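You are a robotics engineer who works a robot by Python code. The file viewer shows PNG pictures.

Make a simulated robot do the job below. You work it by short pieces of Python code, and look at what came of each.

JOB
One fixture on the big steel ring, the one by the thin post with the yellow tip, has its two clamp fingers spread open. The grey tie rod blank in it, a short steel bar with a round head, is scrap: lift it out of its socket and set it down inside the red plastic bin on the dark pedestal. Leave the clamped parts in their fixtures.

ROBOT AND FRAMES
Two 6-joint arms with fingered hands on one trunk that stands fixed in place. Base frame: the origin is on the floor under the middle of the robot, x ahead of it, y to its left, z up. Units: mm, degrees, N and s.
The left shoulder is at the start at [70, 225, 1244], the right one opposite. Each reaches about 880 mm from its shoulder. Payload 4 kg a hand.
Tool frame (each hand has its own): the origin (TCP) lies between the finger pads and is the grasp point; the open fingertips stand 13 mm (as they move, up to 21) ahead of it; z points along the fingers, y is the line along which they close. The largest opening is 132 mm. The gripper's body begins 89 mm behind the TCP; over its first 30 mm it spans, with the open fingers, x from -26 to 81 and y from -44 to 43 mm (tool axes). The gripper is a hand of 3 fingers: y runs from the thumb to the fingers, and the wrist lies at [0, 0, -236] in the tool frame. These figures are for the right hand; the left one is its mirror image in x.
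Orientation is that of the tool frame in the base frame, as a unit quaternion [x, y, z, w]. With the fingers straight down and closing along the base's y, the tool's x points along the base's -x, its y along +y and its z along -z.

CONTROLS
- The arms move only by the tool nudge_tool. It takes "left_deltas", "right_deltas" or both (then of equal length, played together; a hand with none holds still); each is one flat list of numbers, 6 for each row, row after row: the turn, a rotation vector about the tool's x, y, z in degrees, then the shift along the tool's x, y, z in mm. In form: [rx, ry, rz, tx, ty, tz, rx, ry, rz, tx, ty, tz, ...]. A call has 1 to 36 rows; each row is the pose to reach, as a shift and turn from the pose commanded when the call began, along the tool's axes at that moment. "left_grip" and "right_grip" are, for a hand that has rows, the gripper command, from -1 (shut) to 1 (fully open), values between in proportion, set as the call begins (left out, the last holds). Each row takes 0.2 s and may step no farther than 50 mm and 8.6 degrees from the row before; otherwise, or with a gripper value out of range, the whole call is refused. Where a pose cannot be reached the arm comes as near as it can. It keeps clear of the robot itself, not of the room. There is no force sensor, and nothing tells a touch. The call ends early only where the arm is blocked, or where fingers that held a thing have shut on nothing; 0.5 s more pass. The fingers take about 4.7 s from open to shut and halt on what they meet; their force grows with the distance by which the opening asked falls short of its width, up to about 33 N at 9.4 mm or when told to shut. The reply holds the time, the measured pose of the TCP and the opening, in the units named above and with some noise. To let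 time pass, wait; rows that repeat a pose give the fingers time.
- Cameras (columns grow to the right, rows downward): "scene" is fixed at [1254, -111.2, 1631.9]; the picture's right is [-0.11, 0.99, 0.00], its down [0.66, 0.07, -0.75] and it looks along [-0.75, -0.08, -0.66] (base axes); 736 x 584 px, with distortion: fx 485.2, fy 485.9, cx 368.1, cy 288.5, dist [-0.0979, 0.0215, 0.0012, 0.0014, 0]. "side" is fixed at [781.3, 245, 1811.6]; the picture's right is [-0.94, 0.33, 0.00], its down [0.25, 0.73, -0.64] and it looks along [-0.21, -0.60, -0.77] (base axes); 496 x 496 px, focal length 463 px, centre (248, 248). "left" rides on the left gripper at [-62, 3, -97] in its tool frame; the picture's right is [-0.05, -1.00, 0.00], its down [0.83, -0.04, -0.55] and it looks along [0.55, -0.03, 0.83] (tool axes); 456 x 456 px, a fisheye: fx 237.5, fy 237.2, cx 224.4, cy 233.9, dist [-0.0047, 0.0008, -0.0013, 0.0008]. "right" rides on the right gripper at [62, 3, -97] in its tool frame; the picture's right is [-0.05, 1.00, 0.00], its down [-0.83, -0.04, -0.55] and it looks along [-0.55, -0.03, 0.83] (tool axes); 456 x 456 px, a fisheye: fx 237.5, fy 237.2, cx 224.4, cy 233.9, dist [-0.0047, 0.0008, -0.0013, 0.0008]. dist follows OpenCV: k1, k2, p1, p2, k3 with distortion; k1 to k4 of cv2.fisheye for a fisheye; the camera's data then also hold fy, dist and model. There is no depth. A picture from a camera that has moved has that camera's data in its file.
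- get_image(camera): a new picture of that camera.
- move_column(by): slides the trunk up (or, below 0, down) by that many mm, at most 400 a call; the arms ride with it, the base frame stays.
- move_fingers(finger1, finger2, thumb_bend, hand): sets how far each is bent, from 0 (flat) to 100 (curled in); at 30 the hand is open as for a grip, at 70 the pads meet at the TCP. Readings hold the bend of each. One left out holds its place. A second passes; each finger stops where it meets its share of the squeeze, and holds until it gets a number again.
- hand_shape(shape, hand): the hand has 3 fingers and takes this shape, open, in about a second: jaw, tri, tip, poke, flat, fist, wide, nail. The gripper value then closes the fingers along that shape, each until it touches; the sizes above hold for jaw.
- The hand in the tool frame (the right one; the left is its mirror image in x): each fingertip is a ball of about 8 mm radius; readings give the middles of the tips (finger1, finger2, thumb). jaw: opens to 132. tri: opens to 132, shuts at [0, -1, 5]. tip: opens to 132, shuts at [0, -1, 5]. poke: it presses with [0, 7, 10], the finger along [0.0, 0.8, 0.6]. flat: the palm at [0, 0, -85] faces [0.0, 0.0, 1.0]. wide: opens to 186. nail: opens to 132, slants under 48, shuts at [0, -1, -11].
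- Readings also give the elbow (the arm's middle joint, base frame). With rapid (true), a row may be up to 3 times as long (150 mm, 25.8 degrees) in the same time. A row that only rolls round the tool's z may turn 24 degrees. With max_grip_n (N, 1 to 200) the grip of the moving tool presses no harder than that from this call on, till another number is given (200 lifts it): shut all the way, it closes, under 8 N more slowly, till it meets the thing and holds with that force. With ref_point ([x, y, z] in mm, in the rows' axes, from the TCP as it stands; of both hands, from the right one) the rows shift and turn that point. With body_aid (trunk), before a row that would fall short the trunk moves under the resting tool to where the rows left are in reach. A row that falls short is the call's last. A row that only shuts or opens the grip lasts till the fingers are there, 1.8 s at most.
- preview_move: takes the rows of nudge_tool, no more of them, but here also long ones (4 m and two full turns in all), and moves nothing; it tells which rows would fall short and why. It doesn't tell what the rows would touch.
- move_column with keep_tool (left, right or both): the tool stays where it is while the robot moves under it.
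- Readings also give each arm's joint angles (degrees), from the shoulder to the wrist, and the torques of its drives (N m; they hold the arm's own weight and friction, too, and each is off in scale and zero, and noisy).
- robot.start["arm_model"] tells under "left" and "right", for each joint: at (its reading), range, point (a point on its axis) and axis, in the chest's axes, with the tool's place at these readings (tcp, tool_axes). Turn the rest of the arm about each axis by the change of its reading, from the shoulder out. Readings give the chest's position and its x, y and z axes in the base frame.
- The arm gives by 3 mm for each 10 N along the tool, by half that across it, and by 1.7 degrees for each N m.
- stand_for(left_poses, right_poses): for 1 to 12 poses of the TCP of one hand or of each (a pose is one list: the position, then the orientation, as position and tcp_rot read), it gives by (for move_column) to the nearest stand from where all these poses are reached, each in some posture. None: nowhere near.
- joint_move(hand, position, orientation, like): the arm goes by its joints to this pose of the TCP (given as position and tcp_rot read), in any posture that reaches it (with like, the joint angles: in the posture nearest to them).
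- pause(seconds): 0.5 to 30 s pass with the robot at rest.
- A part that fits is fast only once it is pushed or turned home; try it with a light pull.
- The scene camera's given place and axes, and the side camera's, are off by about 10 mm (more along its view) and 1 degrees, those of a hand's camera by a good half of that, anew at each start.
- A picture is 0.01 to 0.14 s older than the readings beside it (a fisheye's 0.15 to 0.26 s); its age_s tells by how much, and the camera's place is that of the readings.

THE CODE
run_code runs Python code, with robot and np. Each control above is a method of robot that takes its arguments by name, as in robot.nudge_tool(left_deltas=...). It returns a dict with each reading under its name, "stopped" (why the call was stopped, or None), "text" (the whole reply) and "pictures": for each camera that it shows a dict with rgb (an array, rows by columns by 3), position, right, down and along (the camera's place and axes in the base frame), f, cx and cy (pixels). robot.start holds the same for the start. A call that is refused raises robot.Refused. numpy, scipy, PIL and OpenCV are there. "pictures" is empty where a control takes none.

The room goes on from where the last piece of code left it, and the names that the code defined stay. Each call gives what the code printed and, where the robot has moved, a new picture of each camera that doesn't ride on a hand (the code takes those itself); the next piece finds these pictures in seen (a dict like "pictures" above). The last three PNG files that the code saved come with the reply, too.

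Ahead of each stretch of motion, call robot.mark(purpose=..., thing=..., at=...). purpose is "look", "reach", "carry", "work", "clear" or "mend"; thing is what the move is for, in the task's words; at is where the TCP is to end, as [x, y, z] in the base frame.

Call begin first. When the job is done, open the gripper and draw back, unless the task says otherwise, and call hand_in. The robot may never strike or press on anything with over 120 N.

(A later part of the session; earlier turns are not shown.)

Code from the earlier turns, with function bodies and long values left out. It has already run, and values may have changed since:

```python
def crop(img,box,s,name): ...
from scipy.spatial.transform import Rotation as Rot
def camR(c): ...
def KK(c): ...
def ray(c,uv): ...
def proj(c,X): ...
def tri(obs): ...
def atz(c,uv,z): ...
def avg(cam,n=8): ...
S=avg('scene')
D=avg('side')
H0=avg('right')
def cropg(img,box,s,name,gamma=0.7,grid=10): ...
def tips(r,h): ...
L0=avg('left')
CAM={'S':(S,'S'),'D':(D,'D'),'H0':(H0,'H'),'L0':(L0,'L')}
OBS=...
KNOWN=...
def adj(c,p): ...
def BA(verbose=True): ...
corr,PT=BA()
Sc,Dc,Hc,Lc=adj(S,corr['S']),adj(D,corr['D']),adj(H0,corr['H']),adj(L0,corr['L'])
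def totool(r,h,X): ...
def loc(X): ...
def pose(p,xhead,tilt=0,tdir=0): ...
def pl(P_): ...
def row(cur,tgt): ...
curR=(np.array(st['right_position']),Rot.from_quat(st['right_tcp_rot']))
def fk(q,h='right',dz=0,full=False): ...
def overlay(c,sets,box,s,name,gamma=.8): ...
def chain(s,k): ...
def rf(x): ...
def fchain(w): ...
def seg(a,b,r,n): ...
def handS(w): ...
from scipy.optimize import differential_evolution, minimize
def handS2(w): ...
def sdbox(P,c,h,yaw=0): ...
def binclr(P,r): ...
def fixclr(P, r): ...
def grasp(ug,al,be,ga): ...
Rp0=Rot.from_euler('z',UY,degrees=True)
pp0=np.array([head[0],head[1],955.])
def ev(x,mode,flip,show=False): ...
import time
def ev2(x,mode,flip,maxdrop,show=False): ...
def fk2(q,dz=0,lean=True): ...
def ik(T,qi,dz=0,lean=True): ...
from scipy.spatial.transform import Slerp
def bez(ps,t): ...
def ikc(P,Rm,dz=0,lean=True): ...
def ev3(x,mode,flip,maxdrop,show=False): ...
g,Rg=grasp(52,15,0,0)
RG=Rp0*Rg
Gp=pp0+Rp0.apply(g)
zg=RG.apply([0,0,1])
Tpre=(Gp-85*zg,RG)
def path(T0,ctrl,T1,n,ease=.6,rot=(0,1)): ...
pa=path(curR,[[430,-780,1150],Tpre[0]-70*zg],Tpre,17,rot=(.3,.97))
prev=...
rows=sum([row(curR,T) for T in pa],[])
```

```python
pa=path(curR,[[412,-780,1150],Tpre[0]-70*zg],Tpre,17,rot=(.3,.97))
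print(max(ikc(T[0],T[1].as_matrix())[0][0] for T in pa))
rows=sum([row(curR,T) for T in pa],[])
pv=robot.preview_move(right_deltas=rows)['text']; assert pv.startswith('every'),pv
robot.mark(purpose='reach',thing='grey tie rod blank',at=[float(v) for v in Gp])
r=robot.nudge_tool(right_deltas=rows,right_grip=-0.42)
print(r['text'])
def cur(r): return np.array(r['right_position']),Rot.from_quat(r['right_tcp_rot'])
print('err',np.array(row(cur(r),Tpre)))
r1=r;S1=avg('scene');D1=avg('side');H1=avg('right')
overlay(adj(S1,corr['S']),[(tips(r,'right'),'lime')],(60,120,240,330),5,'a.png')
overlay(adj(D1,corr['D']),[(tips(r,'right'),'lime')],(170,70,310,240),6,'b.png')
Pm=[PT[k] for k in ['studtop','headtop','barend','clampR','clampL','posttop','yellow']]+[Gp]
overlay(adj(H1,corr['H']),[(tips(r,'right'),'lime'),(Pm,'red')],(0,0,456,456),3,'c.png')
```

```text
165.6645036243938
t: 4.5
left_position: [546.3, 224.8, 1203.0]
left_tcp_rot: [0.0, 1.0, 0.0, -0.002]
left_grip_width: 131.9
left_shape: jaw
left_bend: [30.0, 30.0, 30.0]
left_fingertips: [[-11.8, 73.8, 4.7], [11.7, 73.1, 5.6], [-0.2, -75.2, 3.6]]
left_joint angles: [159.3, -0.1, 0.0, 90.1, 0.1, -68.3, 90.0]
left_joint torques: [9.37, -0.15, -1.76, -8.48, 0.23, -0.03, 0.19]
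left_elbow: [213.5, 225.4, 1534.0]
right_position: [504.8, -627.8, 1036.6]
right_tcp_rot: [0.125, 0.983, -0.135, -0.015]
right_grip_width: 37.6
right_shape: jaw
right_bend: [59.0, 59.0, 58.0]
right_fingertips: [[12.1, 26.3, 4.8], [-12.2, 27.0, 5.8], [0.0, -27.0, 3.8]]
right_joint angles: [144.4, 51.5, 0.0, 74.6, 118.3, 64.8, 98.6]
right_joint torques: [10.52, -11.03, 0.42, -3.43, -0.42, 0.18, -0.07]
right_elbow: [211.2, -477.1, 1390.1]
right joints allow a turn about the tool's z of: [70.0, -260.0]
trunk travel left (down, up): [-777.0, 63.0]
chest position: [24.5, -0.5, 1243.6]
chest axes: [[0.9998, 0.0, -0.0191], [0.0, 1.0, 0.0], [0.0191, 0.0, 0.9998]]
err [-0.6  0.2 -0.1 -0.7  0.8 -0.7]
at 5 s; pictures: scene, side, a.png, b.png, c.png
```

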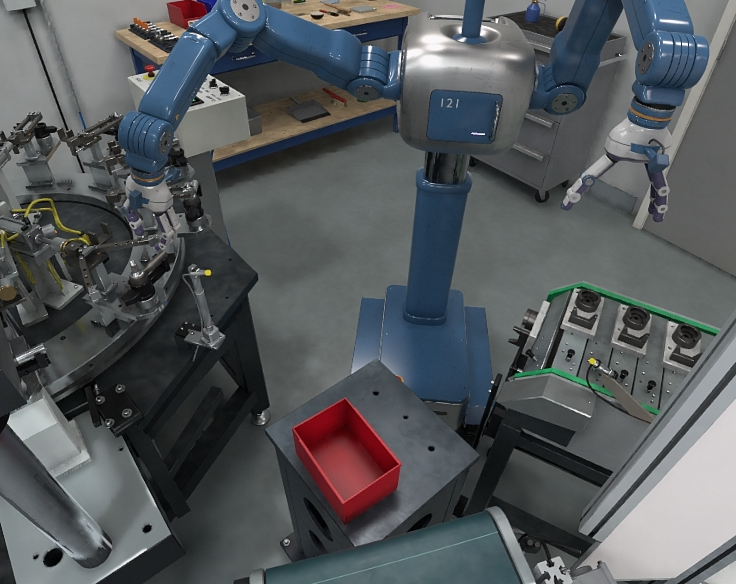

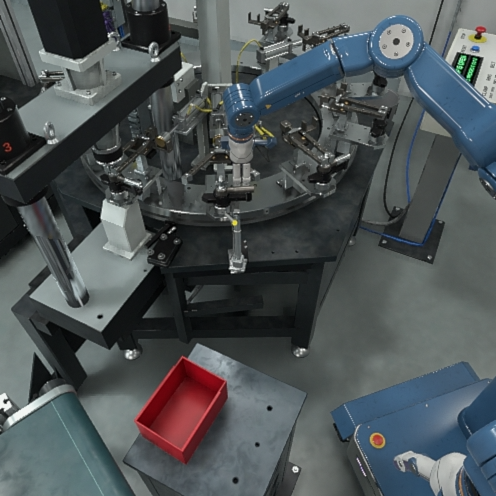

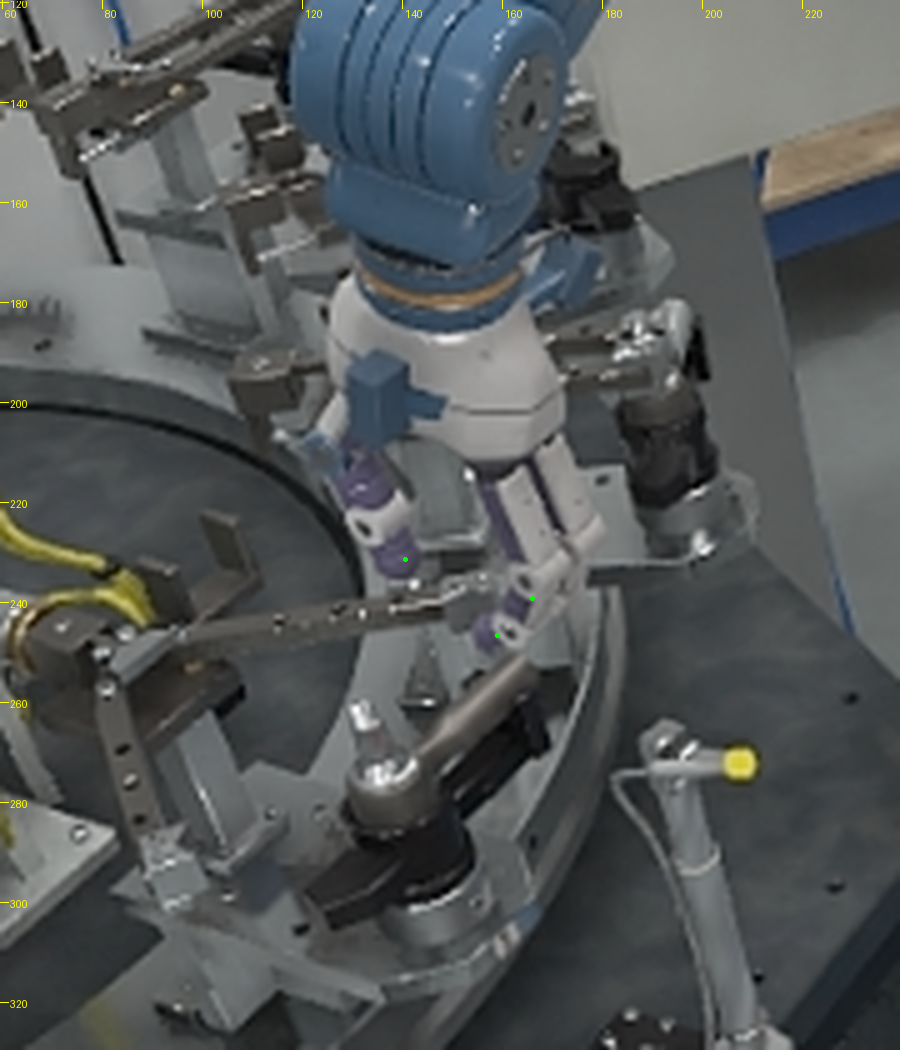

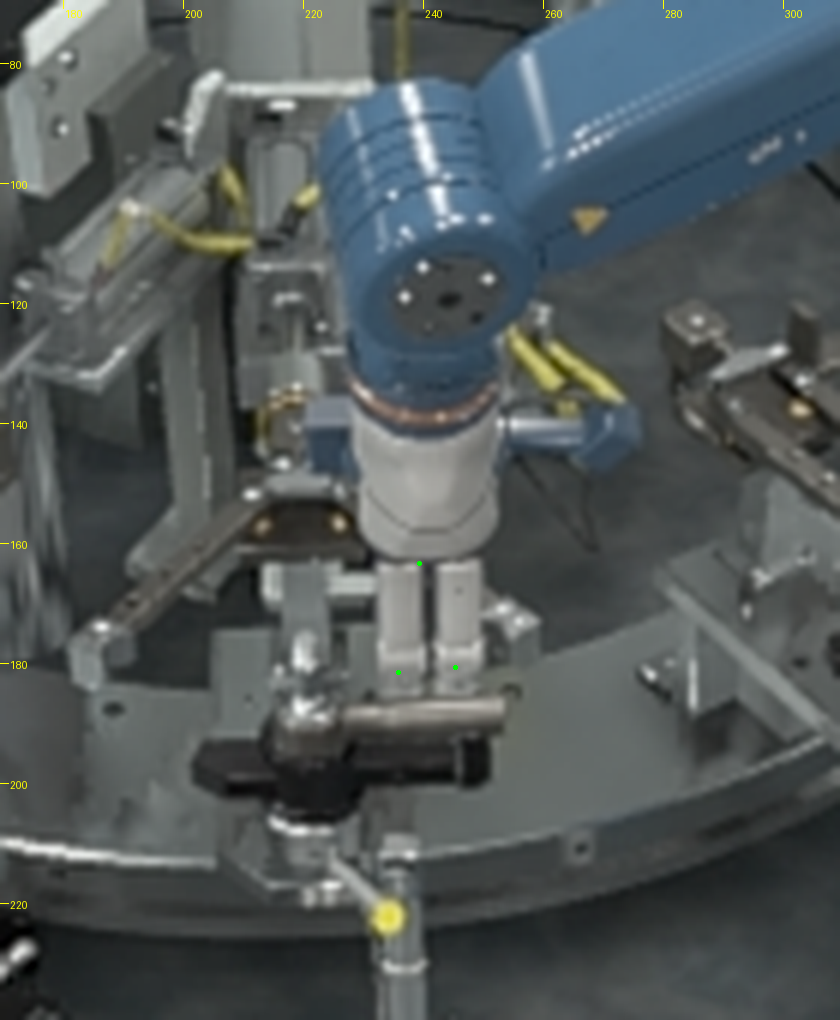

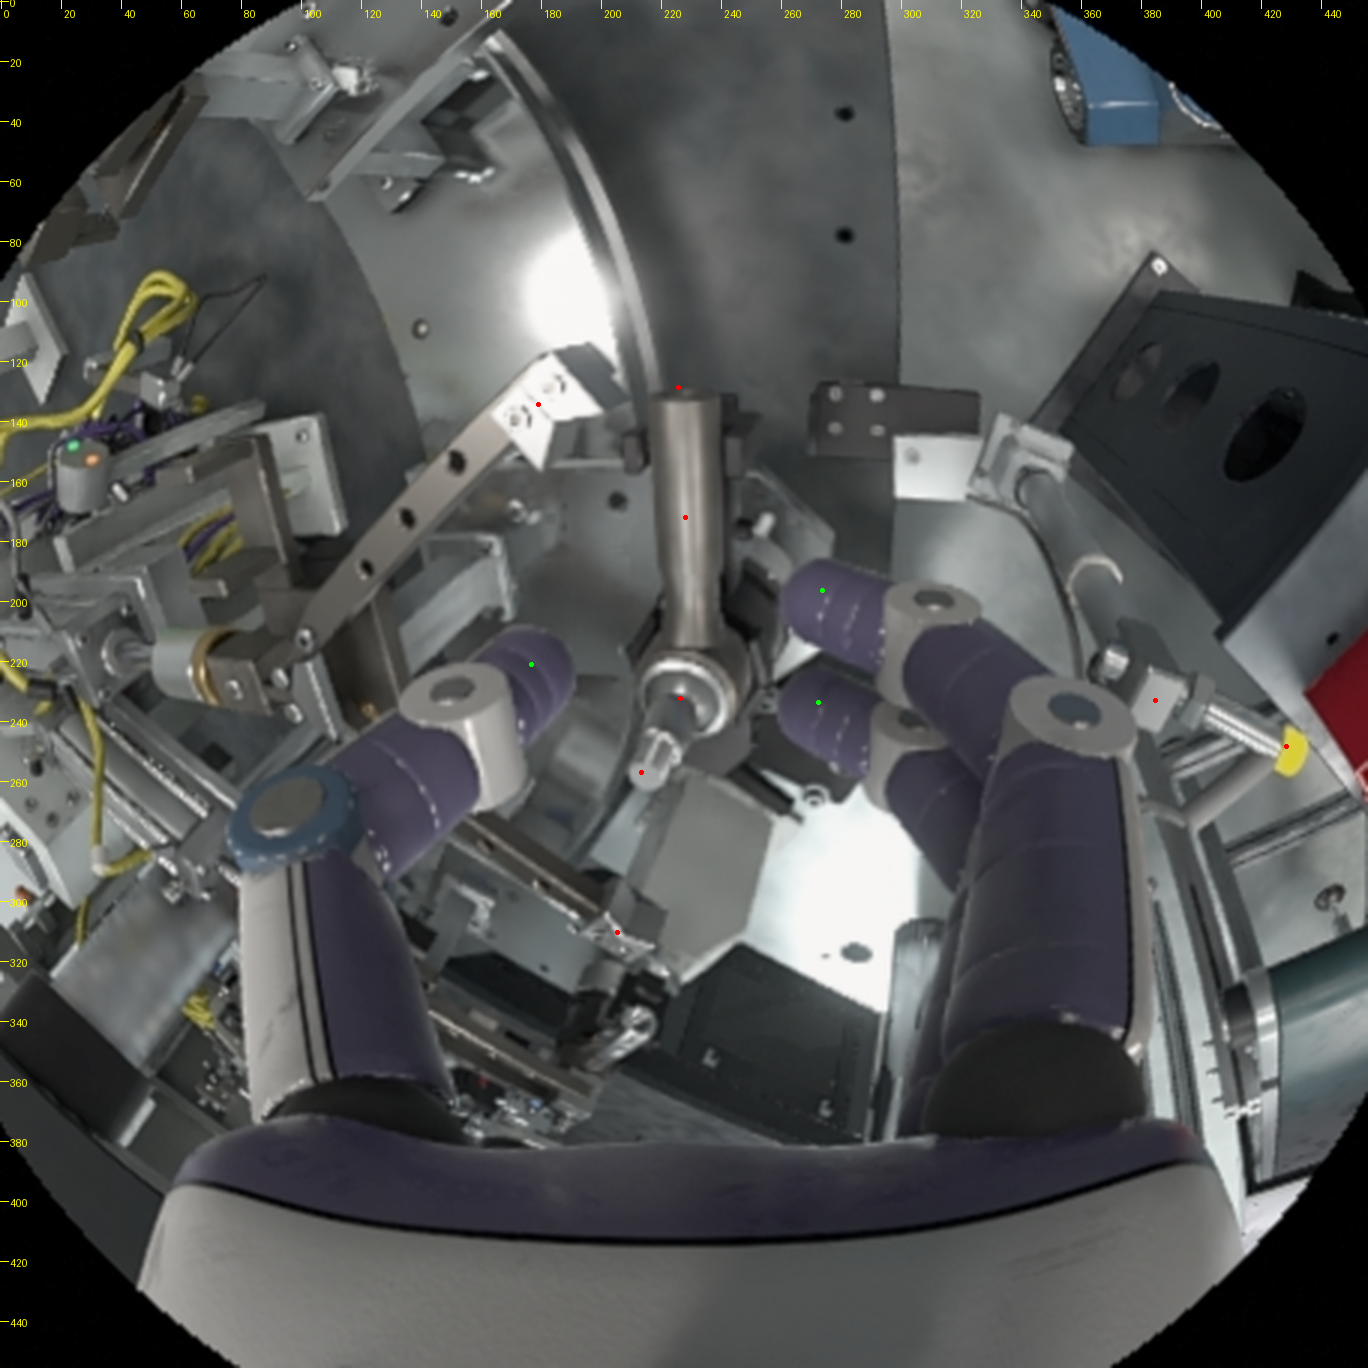

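```python
cropg(H1['rgb'],(155,105,275,275),8,'a.png',gamma=.55)
cropg(S1['rgb'],(112,200,192,300),11,'b.png',gamma=.55)
cropg(D1['rgb'],(195,160,265,215),14,'c.png',gamma=.5)
```

```text
at 5 s; pictures: a.png, b.png, c.png
```

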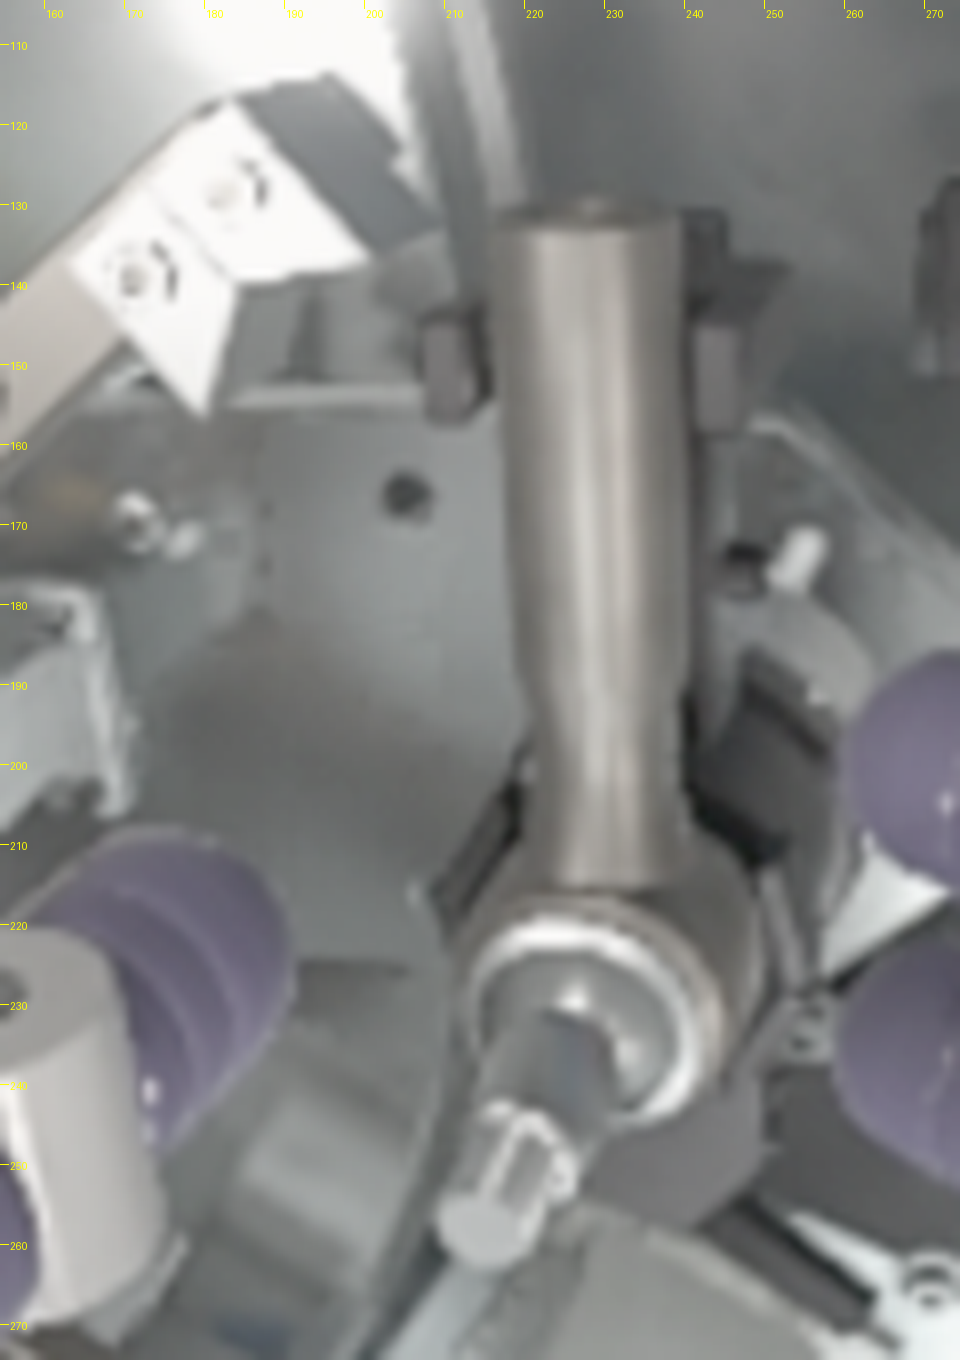

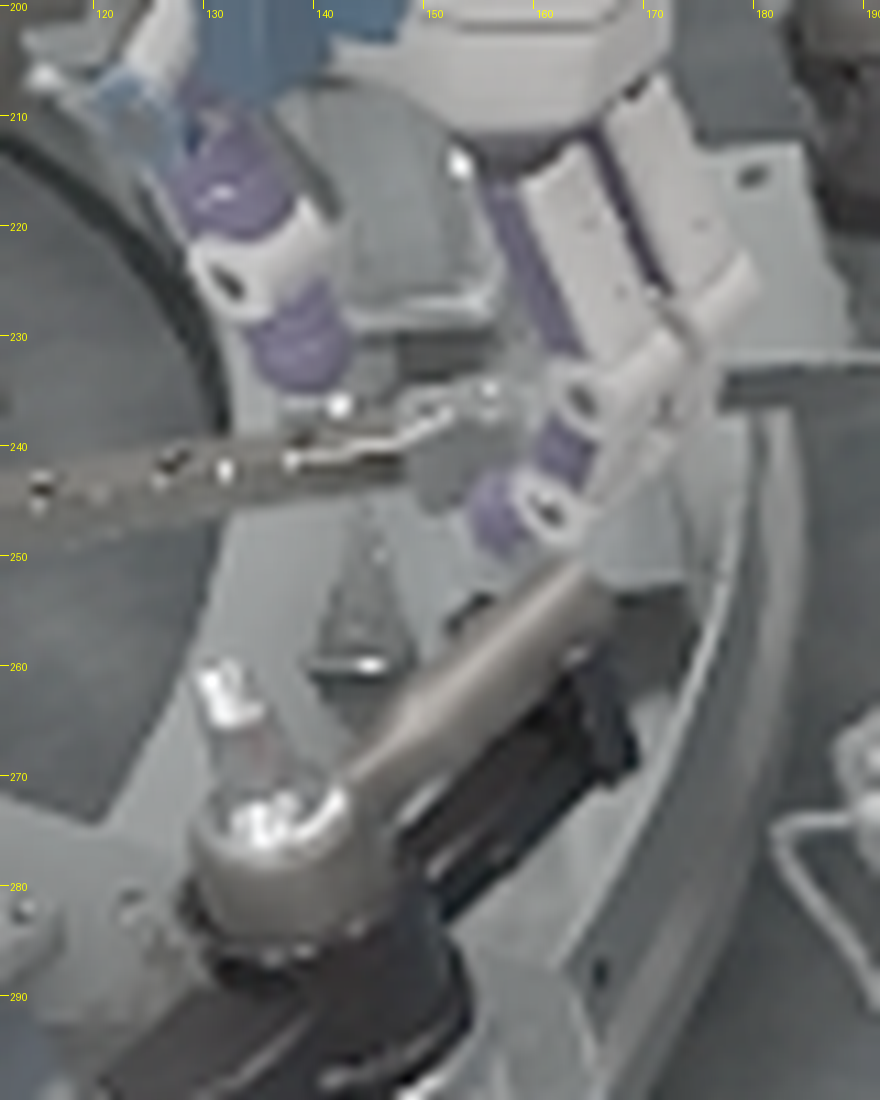

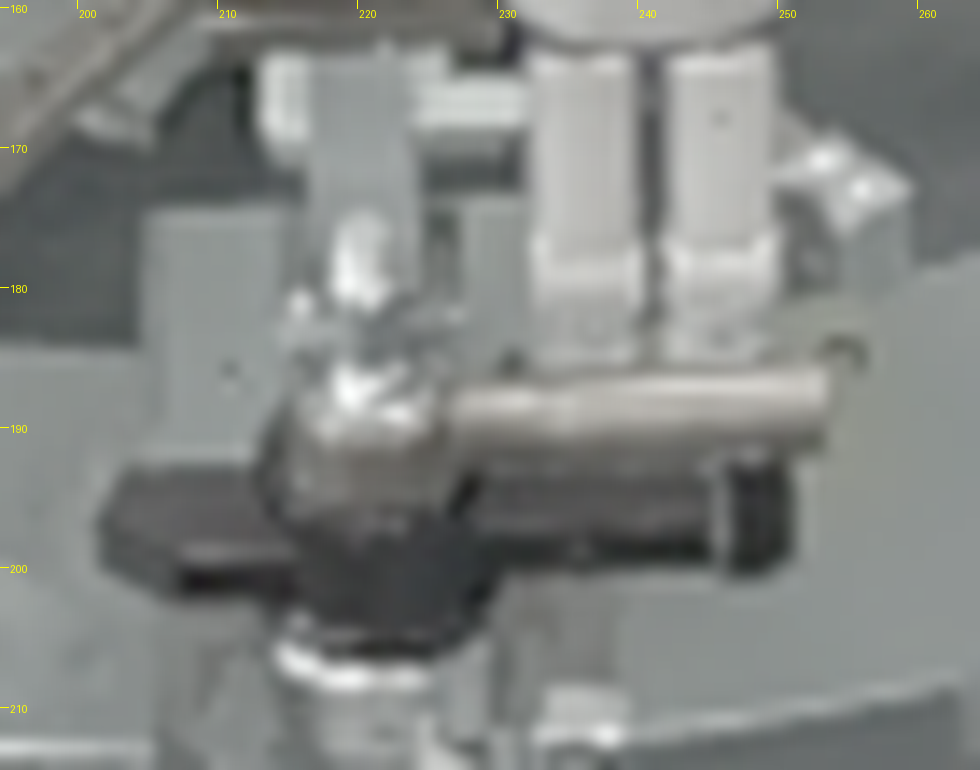

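```python
CAM['H1']=(H1,'H')
for k,uv in {'t1':(281.2,37.4),'t2':(281.2,78),'ledg':(24.3,148),'ledo':(30.4,153),'bolt1':(278,130.8),'bolt2':(292,131.2),'studtop':(215,258.3),'headtop':(227,232),'barend':(228,131.2),'yellow':(430,250),'posttop':(383.5,233)}.items(): OBS[k]['H1']=uv
OBS['forkO']={'H1':(244,151.7),'S':(163.8,258.8),'D':(248,191.3)}
OBS['blkcorner']={'H1':(201,137),'D':(254.7,175.9),'H0':(318.8,250)}
OBS['blkcorner2']={'H1':(183,116.6),'D':(259.7,172.8),'H0':(317.5,243)}
T1=tips(r1,'right')
KNOWN+=[('S',T1[2],(139,231),1),('S',T1[1],(158.3,246),1),('H1',T1[0],(275,200.7),1.5),('H1',T1[1],(272,236),1.5),('H1',T1[2],(175.5,223),1.5)]
import io,contextlib
buf=io.StringIO()
with contextlib.redirect_stdout(buf): corr,PT=BA()
print('\n'.join(l for l in buf.getvalue().split('\n') if 'H1' in l or l[:1] in 'bK{'))
Sc,Dc,Hc,Lc,H1c=adj(S,corr['S']),adj(D,corr['D']),adj(H0,corr['H']),adj(L0,corr['L']),adj(H1,corr['H'])
for k in ['headtop','studtop','barend','forkO','blkcorner','blkcorner2']: print(k,loc(PT[k]))
for nm,a,b in [('th1',(123.5,211),(96,267)),('th2',(132.2,225),(150,229.5)),('f1',(164.5,235.7),(357.7,236.3)),('f2',(161.5,246),(311,199.3))]:
    out=[]
    for c,uv,xx in [(Sc,a,-9.5 if nm[0]=='t' else -20),(H1c,b,9.5 if nm[0]=='t' else 20)]:
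        o,d=ray(c,uv);o=totool(r1,'right',o);d=cur(r1)[1].inv().apply(d);out.append(o+d*(xx-o[0])/d[0])
    print(nm,out)
zb=PT['barend'][2]
for uv in [(216.5,135),(239.6,135),(218.3,185),(240.7,185),(221,200),(239,200),(211,228),(250,224)]: print(uv,loc(atz(H1c,uv,zb)))
for uv in [(241,145),(247,158.5),(207.5,144),(213.5,157)]: print('fork',loc(atz(H1c,uv,PT['forkO'][2])))
```

```text
b1 [ 681.7 -205.5  794.8] {'S': (0.4, 0.5), 'D': (0.0, -0.1), 'L0': (0.4, 0.5)}
b2 [ 762.9 -298.4  796.6] {'S': (-0.4, -0.5), 'D': (-0.1, 0.5), 'L0': (-0.2, -0.2)}
b3 [ 896.4 -181.3  796.4] {'S': (-0.0, -0.0), 'D': (-0.0, 0.0)}
b4 [813.6 -86.6 794.7] {'S': (0.2, 0.1), 'D': (-0.2, -0.3), 'L0': (-0.2, 0.2)}
b4b [815.  -87.8 699. ] {'S': (-0.2, -0.1), 'D': (0.1, -0.2), 'L0': (-0.4, -0.5)}
t1 [ 346.5 -574.2  718.2] {'S': (0.2, -0.1), 'D': (0.1, -0.0), 'H1': (-0.1, 0.1)}
t2 [ 416.9 -594.6  717.7] {'S': (-0.1, 0.0), 'D': (-0.0, -0.0), 'H0': (-0.0, -0.0), 'H1': (0.1, -0.1)}
ledg [ 360.4 -993.3  927.2] {'S': (0.1, 0.2), 'D': (0.3, -0.2), 'H0': (0.0, 0.0), 'H1': (-0.0, 0.1)}
ledo [ 376.4 -976.9  927.6] {'S': (0.1, 0.3), 'D': (0.0, -0.3), 'H0': (-0.0, 0.2), 'H1': (0.0, -0.2)}
bolt1 [ 499.1 -618.4  773.1] {'S': (0.3, -0.1), 'D': (-0.1, 0.2), 'H0': (-0.1, 0.3), 'H1': (-0.2, -0.1)}
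bolt2 [ 503.8 -597.8  773.7] {'S': (0.4, 0.1), 'D': (0.0, -0.1), 'H0': (0.1, 0.1), 'H1': (-0.3, 0.1)}
studtop [ 550.6 -660.5 1005.3] {'S': (-0.2, -0.4), 'D': (-0.1, 0.6), 'H0': (0.0, -0.1), 'H1': (-0.0, 0.0)}
headtop [ 550.1 -660.7  968.5] {'S': (0.1, 0.1), 'D': (0.3, -0.5), 'H0': (-0.1, -0.6), 'H1': (0.1, 0.3)}
barend [ 465.4 -637.1  955.7] {'S': (-0.0, -0.1), 'D': (-0.2, 0.1), 'H1': (0.0, -0.1)}
yellow [ 564.3 -491.4 1002. ] {'S': (0.3, -0.1), 'D': (0.1, 0.1), 'H1': (-0.1, 0.1)}
posttop [ 546.1 -532.6  999. ] {'S': (-0.4, 0.2), 'D': (0.2, -0.0), 'H1': (0.1, -0.0)}
forkO [ 484.4 -628.7  958.4] {'H1': (-0.2, 0.0), 'S': (0.4, -0.2), 'D': (-0.3, 0.3)}
blkcorner [ 460.7 -643.4  994.7] {'H1': (-0.0, -0.2), 'D': (-0.4, 0.1), 'H0': (-0.0, 0.2)}
blkcorner2 [ 443.8 -650.1  995.9] {'H1': (0.1, -0.2), 'D': (-0.3, -0.1), 'H0': (-0.3, 0.4)}
K S [-0.7 -0.1]
K S [-0.5  0.3]
K S [ 0.1 -0.5]
K D [ 0.  -0.2]
K D [-0.  -0.6]
K D [ 0.7 -0.5]
K S [-0.1  0.6]
K S [-0.4  0.2]
K S [ 0.5 -0.3]
K D [ 1.1 -0.9]
K H0 [0.5 1.2]
K H0 [-0.5  2.4]
K H0 [1.  2.4]
K L0 [-0.4 -0.5]
K L0 [ 0.8 -0.5]
K L0 [1.  1.2]
K S [1.1 0.1]
K S [0.1 0.3]
K H1 [-1.2 -1.9]
K H1 [ 0.5 -0.4]
K H1 [1.4 0.4]
{'S': [-1.39, 1.14, -0.54, -8.21, 0.99, 10.92], 'D': [0.67, -0.44, -0.22, 5.99, 3.97, -1.62], 'H': [-0.07, -0.5, -0.21, 0.62, 3.29, -11.01], 'L': [-0.14, 0.15, -0.66, 5.16, 2.95, 5.4]}

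headtop [  0.7   0.4 968.5]
studtop [   0.2    0.8 1005.3]
barend [ 88.5   2.3 955.7]
forkO [ 72.3  15.1 958.4]
blkcorner [ 91.6  -5.1 994.7]
blkcorner2 [106.3 -15.7 995.9]
th1 [array([ -9.5, -56.2, -41.6]), array([  9.5, -52.2, -43.5])]
th2 [array([ -9.5, -37.5, -14.4]), array([  9.5, -35. , -16.6])]
f1 [array([-20. ,  49. , -42.8]), array([ 20. ,  49.6, -43.7])]
f2 [array([-20. ,  40.9,  -9.6]), array([ 20. ,  40.5, -12.9])]
(216.5, 135) [ 85.4  -7.5 955.7]
(239.6, 135) [ 85.4  11.5 955.7]
(218.3, 185) [ 40.9  -9.  955.7]
(240.7, 185) [ 42.1  11.  955.7]
(221, 200) [ 26.3  -7.5 955.7]
(239, 200) [ 27.7   9.1 955.7]
(211, 228) [ -5.2 -19.9 955.7]
(250, 224) [  4.   19.  955.7]
fork [ 77.8  13.  958.4]
fork [ 66.7  17.5 958.4]
fork [ 78.4 -14.8 958.4]
fork [ 67.2 -10.5 958.4]
at 5 s; pictures: none, as the robot has not moved
```

```python
cmd=Tpre
for d in [615,625,635,645,655]:
    w=np.array([94,-225,1243.])+d*np.array([.3,-.85,-.43])/np.linalg.norm([.3,-.85,-.43])
    T=(w+236*zg,RG); print(d,ikc(T[0],RG.as_matrix()),ikc(T[0],RG.as_matrix(),0,False)[1],robot.preview_move(right_deltas=row(cmd,T))['text'][:110])
for d in [615,625,635,645]:
    w=np.array([94,-225,1243.])+d*np.array([.85,-.52,0])/np.linalg.norm([.85,-.52,0])
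    T=(w+236*zg,RG); print(d,ikc(T[0],RG.as_matrix()),ikc(T[0],RG.as_matrix(),0,False)[1],robot.preview_move(right_deltas=row(cmd,T))['text'][:110])
```

```text
615 (array([ 82.4,  66.9,   0. ,  44.9, 177.5,  29.8,  40.6]), np.float64(614.4409377430711)) 622.4836003963042 right hand would fall short: row 1 (row 1: joint 4 at its end (1 is at the shoulder); short by 27.0 mm and 0.0
625 (array([ 74.4,  64.2,   0. ,  38.2, 189. ,  33.3,  35.6]), np.float64(624.4408876512687)) 632.4772891965338 right hand would fall short: row 1 (row 1: joint 4 at its end (1 is at the shoulder); short by 43.0 mm and 0.0
635 (array([ 64.7,  61.6,   0. ,  29.3, 199.6,  38.3,  33.2]), np.float64(634.4408376115456)) 642.4711728932758 right hand would fall short: row 1 (row 1: joint 4 at its end (1 is at the shoulder); short by 57.0 mm and 0.0
645 (array([ 46.4,  59. ,   0. ,  10.8, 213.9,  48. ,  35.3]), np.float64(644.4407876214774)) 652.4652425307744 right hand would fall short: row 1 (row 1: joint 4 at its end (1 is at the shoulder); short by 73.0 mm and 0.0
655 (array([ 46.9,  60.5,   0. ,  10.8, 214.1,  49. ,  34. ]), np.float64(654.4407376787876)) 662.4594896935497 right hand would fall short: row 1 (row 1: joint 4 at its end (1 is at the shoulder); short by 87.0 mm and 0.0
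615 (array([117.5,  34.3,   0. ,  44.7, 148.3,  66.2,  85.2]), np.float64(614.8122373627037)) 634.7676914298149 every row is in reach
right fingertips at the last pose, as now bent (base frame): [[596.0, -579.0, 1002.0], [
625 (array([113.4,  33.4,   0. ,  38. , 151.6,  68.7,  82.5]), np.float64(624.8121042208405)) 644.7656445485418 every row is in reach
right fingertips at the last pose, as now bent (base frame): [[605.0, -584.0, 1002.0], [
635 (array([108.1,  32.6,   0. ,  28.9, 155.5,  72.4,  79.5]), np.float64(634.8119712444941)) 654.7636562772566 right hand would fall short: row 1 (row 1: the arm is stretched; short by 9.0 mm and 0.0 degrees; no clear pos
645 (array([ 97.5,  31.7,   0. ,  10.8, 162.1,  80.5,  75.1]), np.float64(644.811838425964)) 664.7617239714779 right hand would fall short: row 1 (row 1: the arm is stretched; short by 20.0 mm and 0.0 degrees; no clear po
at 5 s; pictures: scene, side
```

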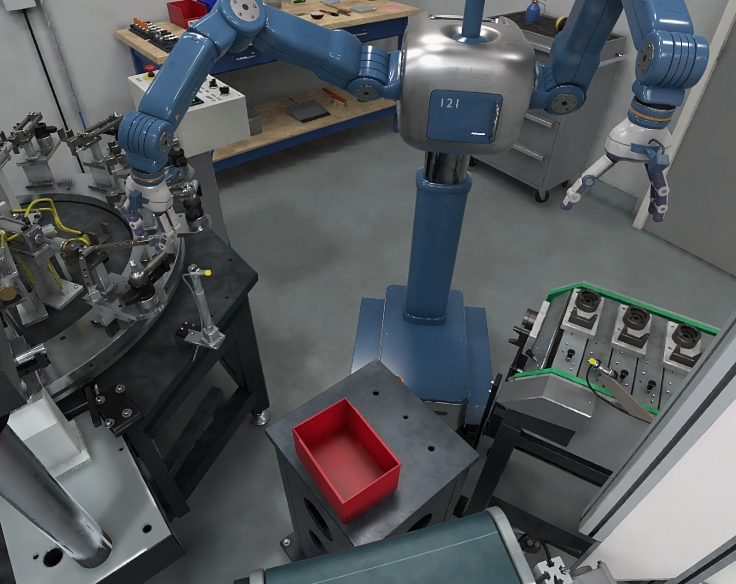

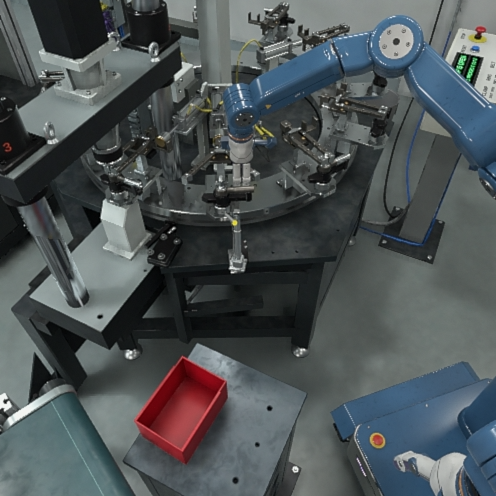

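```python
def handS3(w):
    d=(w-37.6)/2;o=[]
    for x,sg in [(12,1),(-12,1),(0,-1)]:
        c=[(28,-90),(49.3+.3*d,-43.3),(40.7+.75*d,-11),(26.7+d,5.3)] if sg>0 else [(28,-90),(54+.3*d,-42.5),(36.3+.75*d,-15.5),(27+d,3.8)]
        p=[np.array([x,sg*y,z]) for y,z in c]
        o+=seg(p[0],p[1],11,8)+seg(p[1],p[2],10,5)+seg(p[2],p[3],8.3,3)
    return np.vstack([o,handS2(30)[48:]])
HS={35:handS3(37.6),27:handS3(27),19:handS3(19),50:handS3(54),43:handS3(46)}
for k in HS: HS[k][:,2]-=2.5
partS=np.array(seg([25,0,0],[81,0,0],9.9,8)+[[87,8*np.cos(a),8*np.sin(a),1.7] for a in np.arange(8)*np.pi/4]+[[rr*np.cos(a),rr*np.sin(a),z,6] for a in np.arange(12)*np.pi/6 for z,rr in((-8,13),(7,11))]+seg([0,0,20],[0,0,45],6,3))
bc=(PT['b1']+PT['b2']+PT['b3']+PT['b4'])/4
pp0=np.array([*(PT['headtop'][:2]+PT['studtop'][:2])/2,955.7]); u2=PT['barend']-pp0; UY=np.degrees(np.arctan2(u2[1],u2[0])); Rp0=Rot.from_euler('z',UY,degrees=True); print(pp0,UY)
def ev4(x,mode,flip,maxdrop,j5=True,show=False):
    ug,al,be,ga,px,py,psi,ro,pi=x
    if mode=='head': ug=0;wo,wr=50,43
    else: ga=0;wo,wr=35,27
    g,Rg=grasp(ug,al,be,ga+180*flip); Mg=Rg.as_matrix()
    H=HS[wo]; Q=H[:,:3]@Mg.T+g
    c1=fixclr(np.c_[Q[:,0],-Q[:,1],Q[:,2]+955],H[:,3]).min()
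    M0=Rp0.as_matrix(); q1,r1=ikc(M0@g+pp0,M0@Mg,0,False)
    Mp=Rot.from_euler('xyz',[ro,pi,psi],degrees=True).as_matrix()
    Pp=partS[:,:3]@Mp.T; z=700-(Pp[:,2]-partS[:,3]).min()
    pp=np.array([px,py,z])-(Mp@g)*[1,1,0]
    drop=(Mp@[23,0,2]+pp)[2]-715
    c2=binclr(Pp+pp,partS[:,3]).min()
    H=HS[wr]; cc=binclr((H[:,:3]@Mg.T+g)@Mp.T+pp,H[:,3]); c3=cc.min()
    q2,r2=ikc(Mp@g+pp-2.5*(Mp@Mg)[:,2],Mp@Mg,-240,False)
    q3,r3=ikc(Mp@g+pp,Mp@Mg,-240,True)
    if show: print(mode,flip,np.array([ug,al,be,ga,px,py,psi,ro,pi]),'clr',np.array([c1,c2,c3]),H[cc.argmin(),:3],'drop %.0f'%drop,'reach',np.array([r1,r2]),'z',(Mp@Mg)[:,2]*100,'\n     ',q3)
    lim=max(0,q1[4]-161)+j5*(max(0,q3[4]-161)+max(0,q2[4]-162)+max(0,abs(q2[6])-166))
    return -min(c1,c2,c3)+2*lim+2*max(0,r1-632)+2*max(0,r2-641)+2*max(0,drop-maxdrop)+.02*abs(ro)+.05*abs(be)+0.02*abs(al-15)+.01*abs(ga)
t0=time.time()
for j5,lo in [(1,250),(1,320),(0,250),(0,320),(0,40)]:
      b=[(42.9,43),(-10,28),(-10,12),(0,1),(750,830),(-250,-150),(lo,lo+80),(-30,30),(-35,5)]
      s=differential_evolution(ev4,b,args=('bar',0,18,j5),popsize=9,maxiter=130,seed=2,polish=False); ev4(s.x,'bar',0,18,j5,True)
print(time.time()-t0)
```

```text
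[ 550.4 -660.6  955.7] 164.50768416756756
bar 0 [  42.9   -1.8    0.9    0.   789.  -204.9  330.     7.8  -30.9] clr [9. 8. 8.] [-12.   47.7 -45.8] drop 18 reach [612.3 613.1] z [ 48.3 -15.8 -86.1] 
      [112.9  -6.3   0.   54.9 160.1  30.1 -40.4]
bar 0 [  43.     2.9    5.1    0.   788.5 -207.   345.2   -9.   -31. ] clr [10.7 10.4 10.4] [  0.  -38.5 -72.1] drop 18 reach [588.  634.4] z [ 39.3 -21.3 -89.5] 
      [108.2  -6.9   0.   43.5 160.7  43.  -54.2]
bar 0 [  43.     9.5    6.6    0.   822.6 -170.7  329.9   26.4  -29.1] clr [14.8 11.2 11.2] [ -14.    34.  -122.5] drop 18 reach [570.7 632.8] z [ 54.4  35.8 -75.9] 
      [ 105.4    3.     0.    44.3  223.3   33.2 -104.8]
bar 0 [  42.9    5.2    1.8    0.   792.7 -196.7  345.3    4.4  -22.7] clr [14.6 13.6 13.7] [  0.  -52.4 -45. ] drop 14 reach [595.4 637.7] z [ 38.1   7.3 -92.2] 
      [107.   -1.1   0.   41.4 186.   42.1 -79.7]
bar 0 [  42.9   -0.3   -0.3    0.   809.1 -170.6   96.7  -29.2  -21.4] clr [11.  10.9 10.9] [ -14.   -34.  -122.5] drop 15 reach [613.6 640.8] z [ 45.1  37.8 -80.8] 
      [103.5   3.3   0.   39.  216.4  41.5 152.4]
32.5068097114563
at 5 s; pictures: none, as the robot has not moved
```

```python
for md in [9,12,15]:
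      b=[(42.9,43),(-5,20),(-12,12),(0,1),(750,830),(-250,-150),(315,365),(-30,30),(-35,5)]
      s=differential_evolution(ev4,b,args=('bar',0,md,1),popsize=10,maxiter=200,seed=3,polish=False); ev4(s.x,'bar',0,md,1,True)
```

```text
bar 0 [  43.    11.5  -11.     0.   777.5 -208.6  315.4   -8.2  -12.6] clr [25.8  3.8  3.8] [ -45.     5.  -107.5] drop 9 reach [632. 641.] z [ 32.4 -23.5 -91.6] 
      [105.1  -7.1   0.   39.1 161.   48.7 -29.9]
bar 0 [  42.9    3.6   -6.     0.   783.3 -207.5  328.2   -4.4  -18.7] clr [17.5  7.1  7.2] [-14.  -34.  -99.5] drop 12 reach [626.8 640.9] z [ 34.7 -23.  -90.9] 
      [105.5  -7.1   0.   39.2 160.8  47.6 -40.5]
bar 0 [  43.    -0.5   -0.3    0.   785.2 -207.2  338.9   -4.2  -24.5] clr [10.7  9.2  9.2] [-14.  -34.  -99.5] drop 15 reach [613.7 639.4] z [ 36.  -22.7 -90.5] 
      [106.4  -7.    0.   40.2 160.9  46.6 -49.8]
at 5 s; pictures: none, as the robot has not moved
```

```python
g,Rg=grasp(42.5,3,-3,0); RG=Rp0*Rg; zg=RG.apply([0,0,1]); Gp=pp0+Rp0.apply(g)-2.5*zg
Tg=(Gp,RG)
def mid(A,B,w=.5): return (A[0]*(1-w)+B[0]*w,Slerp([0,1],Rot.concatenate([A[1],B[1]]))(w))
c0=mid(cmd,cur(r),.7)
pa=path(c0,[Gp-55*zg],Tg,8,rot=(0,.7))
H=handS3(37.6)
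for T in pa:
    W=T[1].apply(H[:,:3])+T[0]; Q=np.array([loc(x) for x in W]); Pw=Rp0.apply(partS[:,:3])+pp0
    cp=(np.linalg.norm(W[:,None]-Pw[None],axis=2)-H[:,3][:,None]-partS[:,3][None]).min()
    cf=fixclr(Q,H[:,3]).min(); print(T[0],round(cf),round(cp)); assert min(cf,cp)>4
rows=sum([row(c0,T) for T in pa],[])
pv=robot.preview_move(right_deltas=rows)['text']; assert pv.startswith('every'),pv
robot.mark(purpose='reach',thing='grey tie rod blank',at=[float(v) for v in Gp])
r=robot.nudge_tool(right_deltas=rows); cmd=Tg
def rep(r): print(r['stopped'],{k:r[k] for k in r if k.startswith('right') or k.startswith('trunk')})
rep(r); print('err',np.array(row(cur(r),cmd)))
H2=avg('right',4);S2=avg('scene',4);r2=r
overlay(adj(H2,corr['H']),[(tips(r,'right'),'lime'),([pp0+Rp0.apply([k,0,0]) for k in (20,42.5,65,88)]+[PT['studtop']],'red')],(60,20,400,400),3,'a.png')
cropg(S2['rgb'],(100,200,210,320),8,'b.png')
```

```text
[ 506.5 -631.2 1031.8] 42 45
[ 508.3 -636.  1023.4] 36 39
[ 509.7 -640.6 1012.3] 29 33
[ 510.5 -644.2  999.5] 26 29
[ 510.6 -646.7  986.3] 27 19
[ 510.4 -648.1  974.3] 22 12
[ 509.9 -648.9  964.5] 19 9
[ 509.6 -649.2  958.2] 16 9
None {'right_position': [508.4, -650.5, 957.6], 'right_tcp_rot': [0.133, 0.99, -0.024, -0.029], 'right_grip_width': 37.6, 'right_shape': 'jaw', 'right_bend': [59.0, 59.0, 58.0], 'right_fingertips': [[12.2, 27.0, 6.3], [-11.5, 26.8, 5.3], [0.0, -27.0, 3.8]], 'right_joint angles': [122.1, 50.5, 0.0, 52.5, 148.8, 63.3, 74.9], 'right_joint torques': [12.06, -8.22, 0.68, -4.27, -0.35, 0.04, 0.03], 'right_elbow': [257.0, -473.1, 1327.2], "right joints allow a turn about the tool's z of": [100.0, -240.0], 'trunk travel left (down, up)': [-777.0, 63.0]}
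err [-0.2  0.1  0.1 -0.7  1.6 -0.7]
at 7 s; pictures: scene, side, a.png, b.png
```

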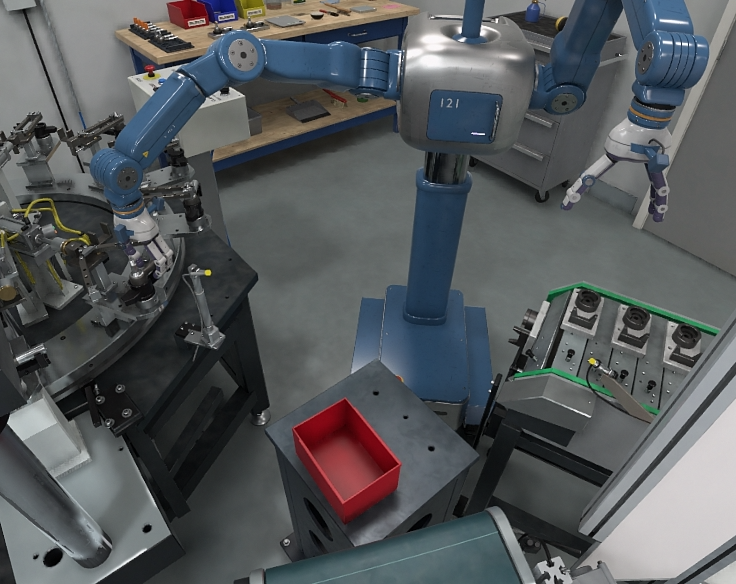

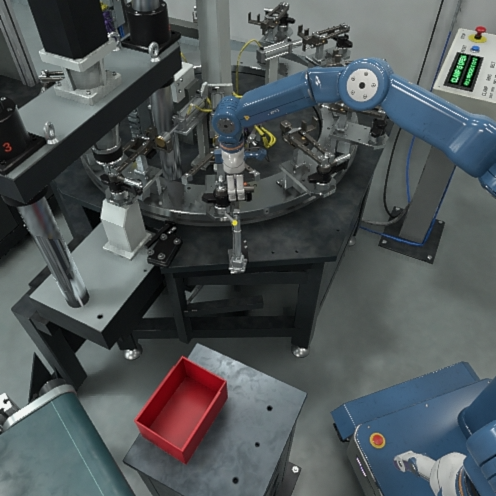

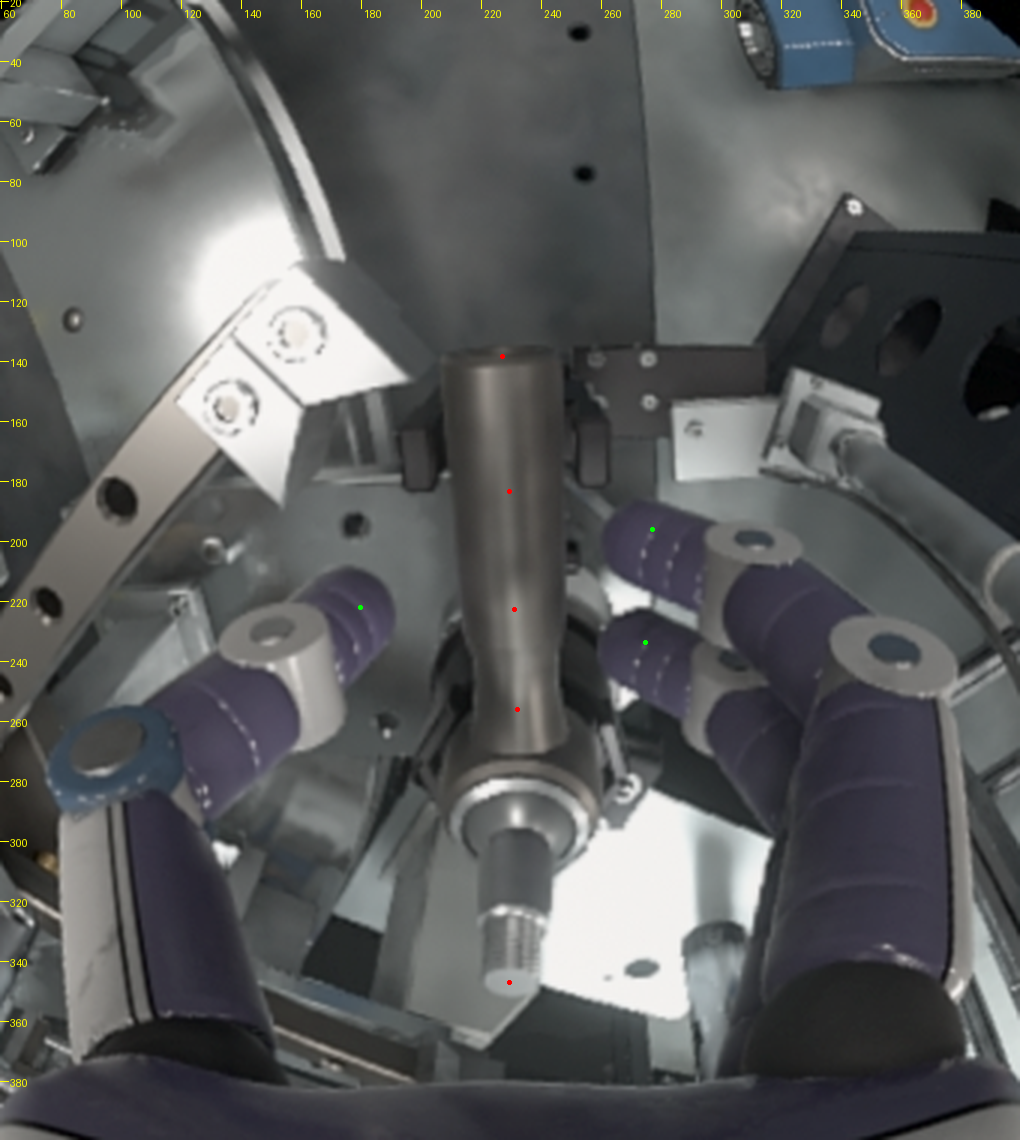

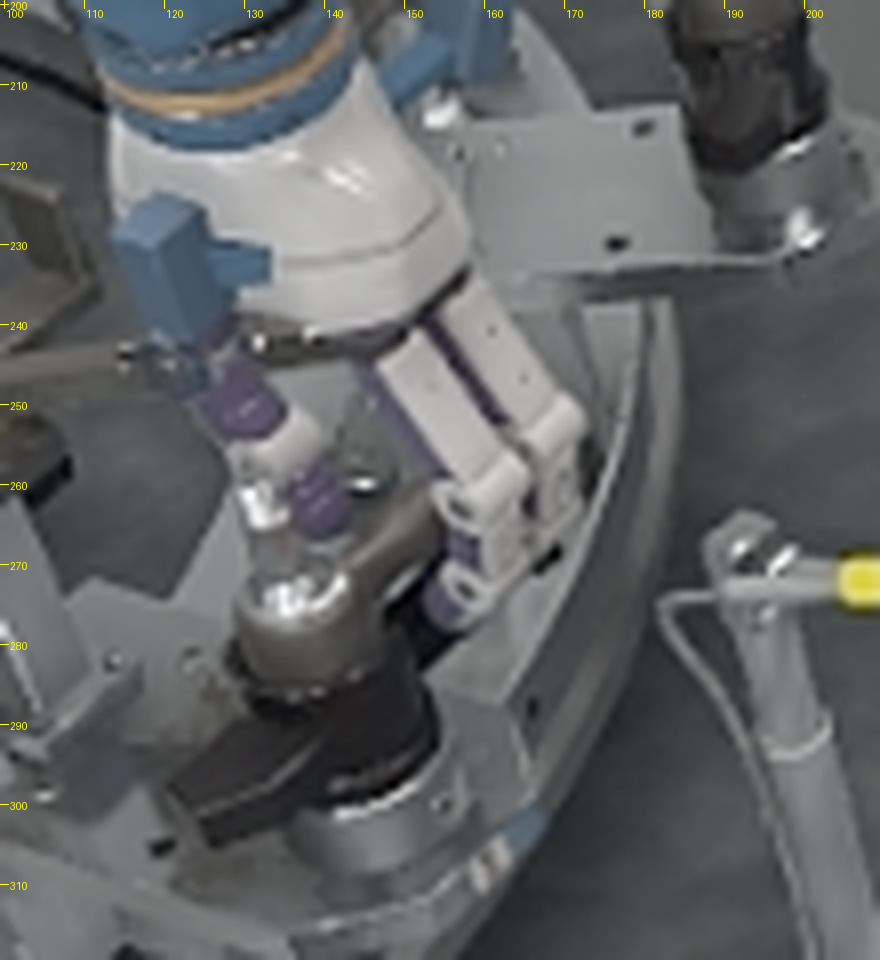

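```python
dv=np.array([-0.7,2.5,-0.3]); Tc=(cur(r)[0]+RG.apply(dv),RG)
robot.mark(purpose='reach',thing='grey tie rod blank',at=[float(v) for v in Tc[0]])
r=robot.nudge_tool(right_deltas=[0,0,0,*map(float,dv)],right_grip=-1); cmd=Tc
rep(r)
H3=avg('right',4);r3=r
overlay(adj(H3,corr['H']),[(tips(r,'right'),'lime'),([pp0+Rp0.apply([k,0,0]) for k in (20,42.5,65,88)]+[PT['studtop']],'red')],(60,20,400,400),3,'a.png')
```

```text
None {'right_position': [509.8, -648.3, 957.9], 'right_tcp_rot': [0.133, 0.99, -0.023, -0.029], 'right_grip_width': 19.7, 'right_shape': 'jaw', 'right_bend': [64.0, 64.0, 63.0], 'right_fingertips': [[11.6, 17.3, 5.5], [-12.2, 17.4, 5.9], [0.5, -19.3, 4.6]], 'right_joint angles': [122.1, 50.2, 0.0, 52.8, 148.9, 63.1, 75.2], 'right_joint torques': [11.8, -7.37, 0.6, -4.03, -0.28, -0.01, 0.03], 'right_elbow': [259.6, -474.0, 1331.6], "right joints allow a turn about the tool's z of": [100.0, -240.0], 'trunk travel left (down, up)': [-777.0, 63.0]}
at 7 s; pictures: scene, side, a.png
```

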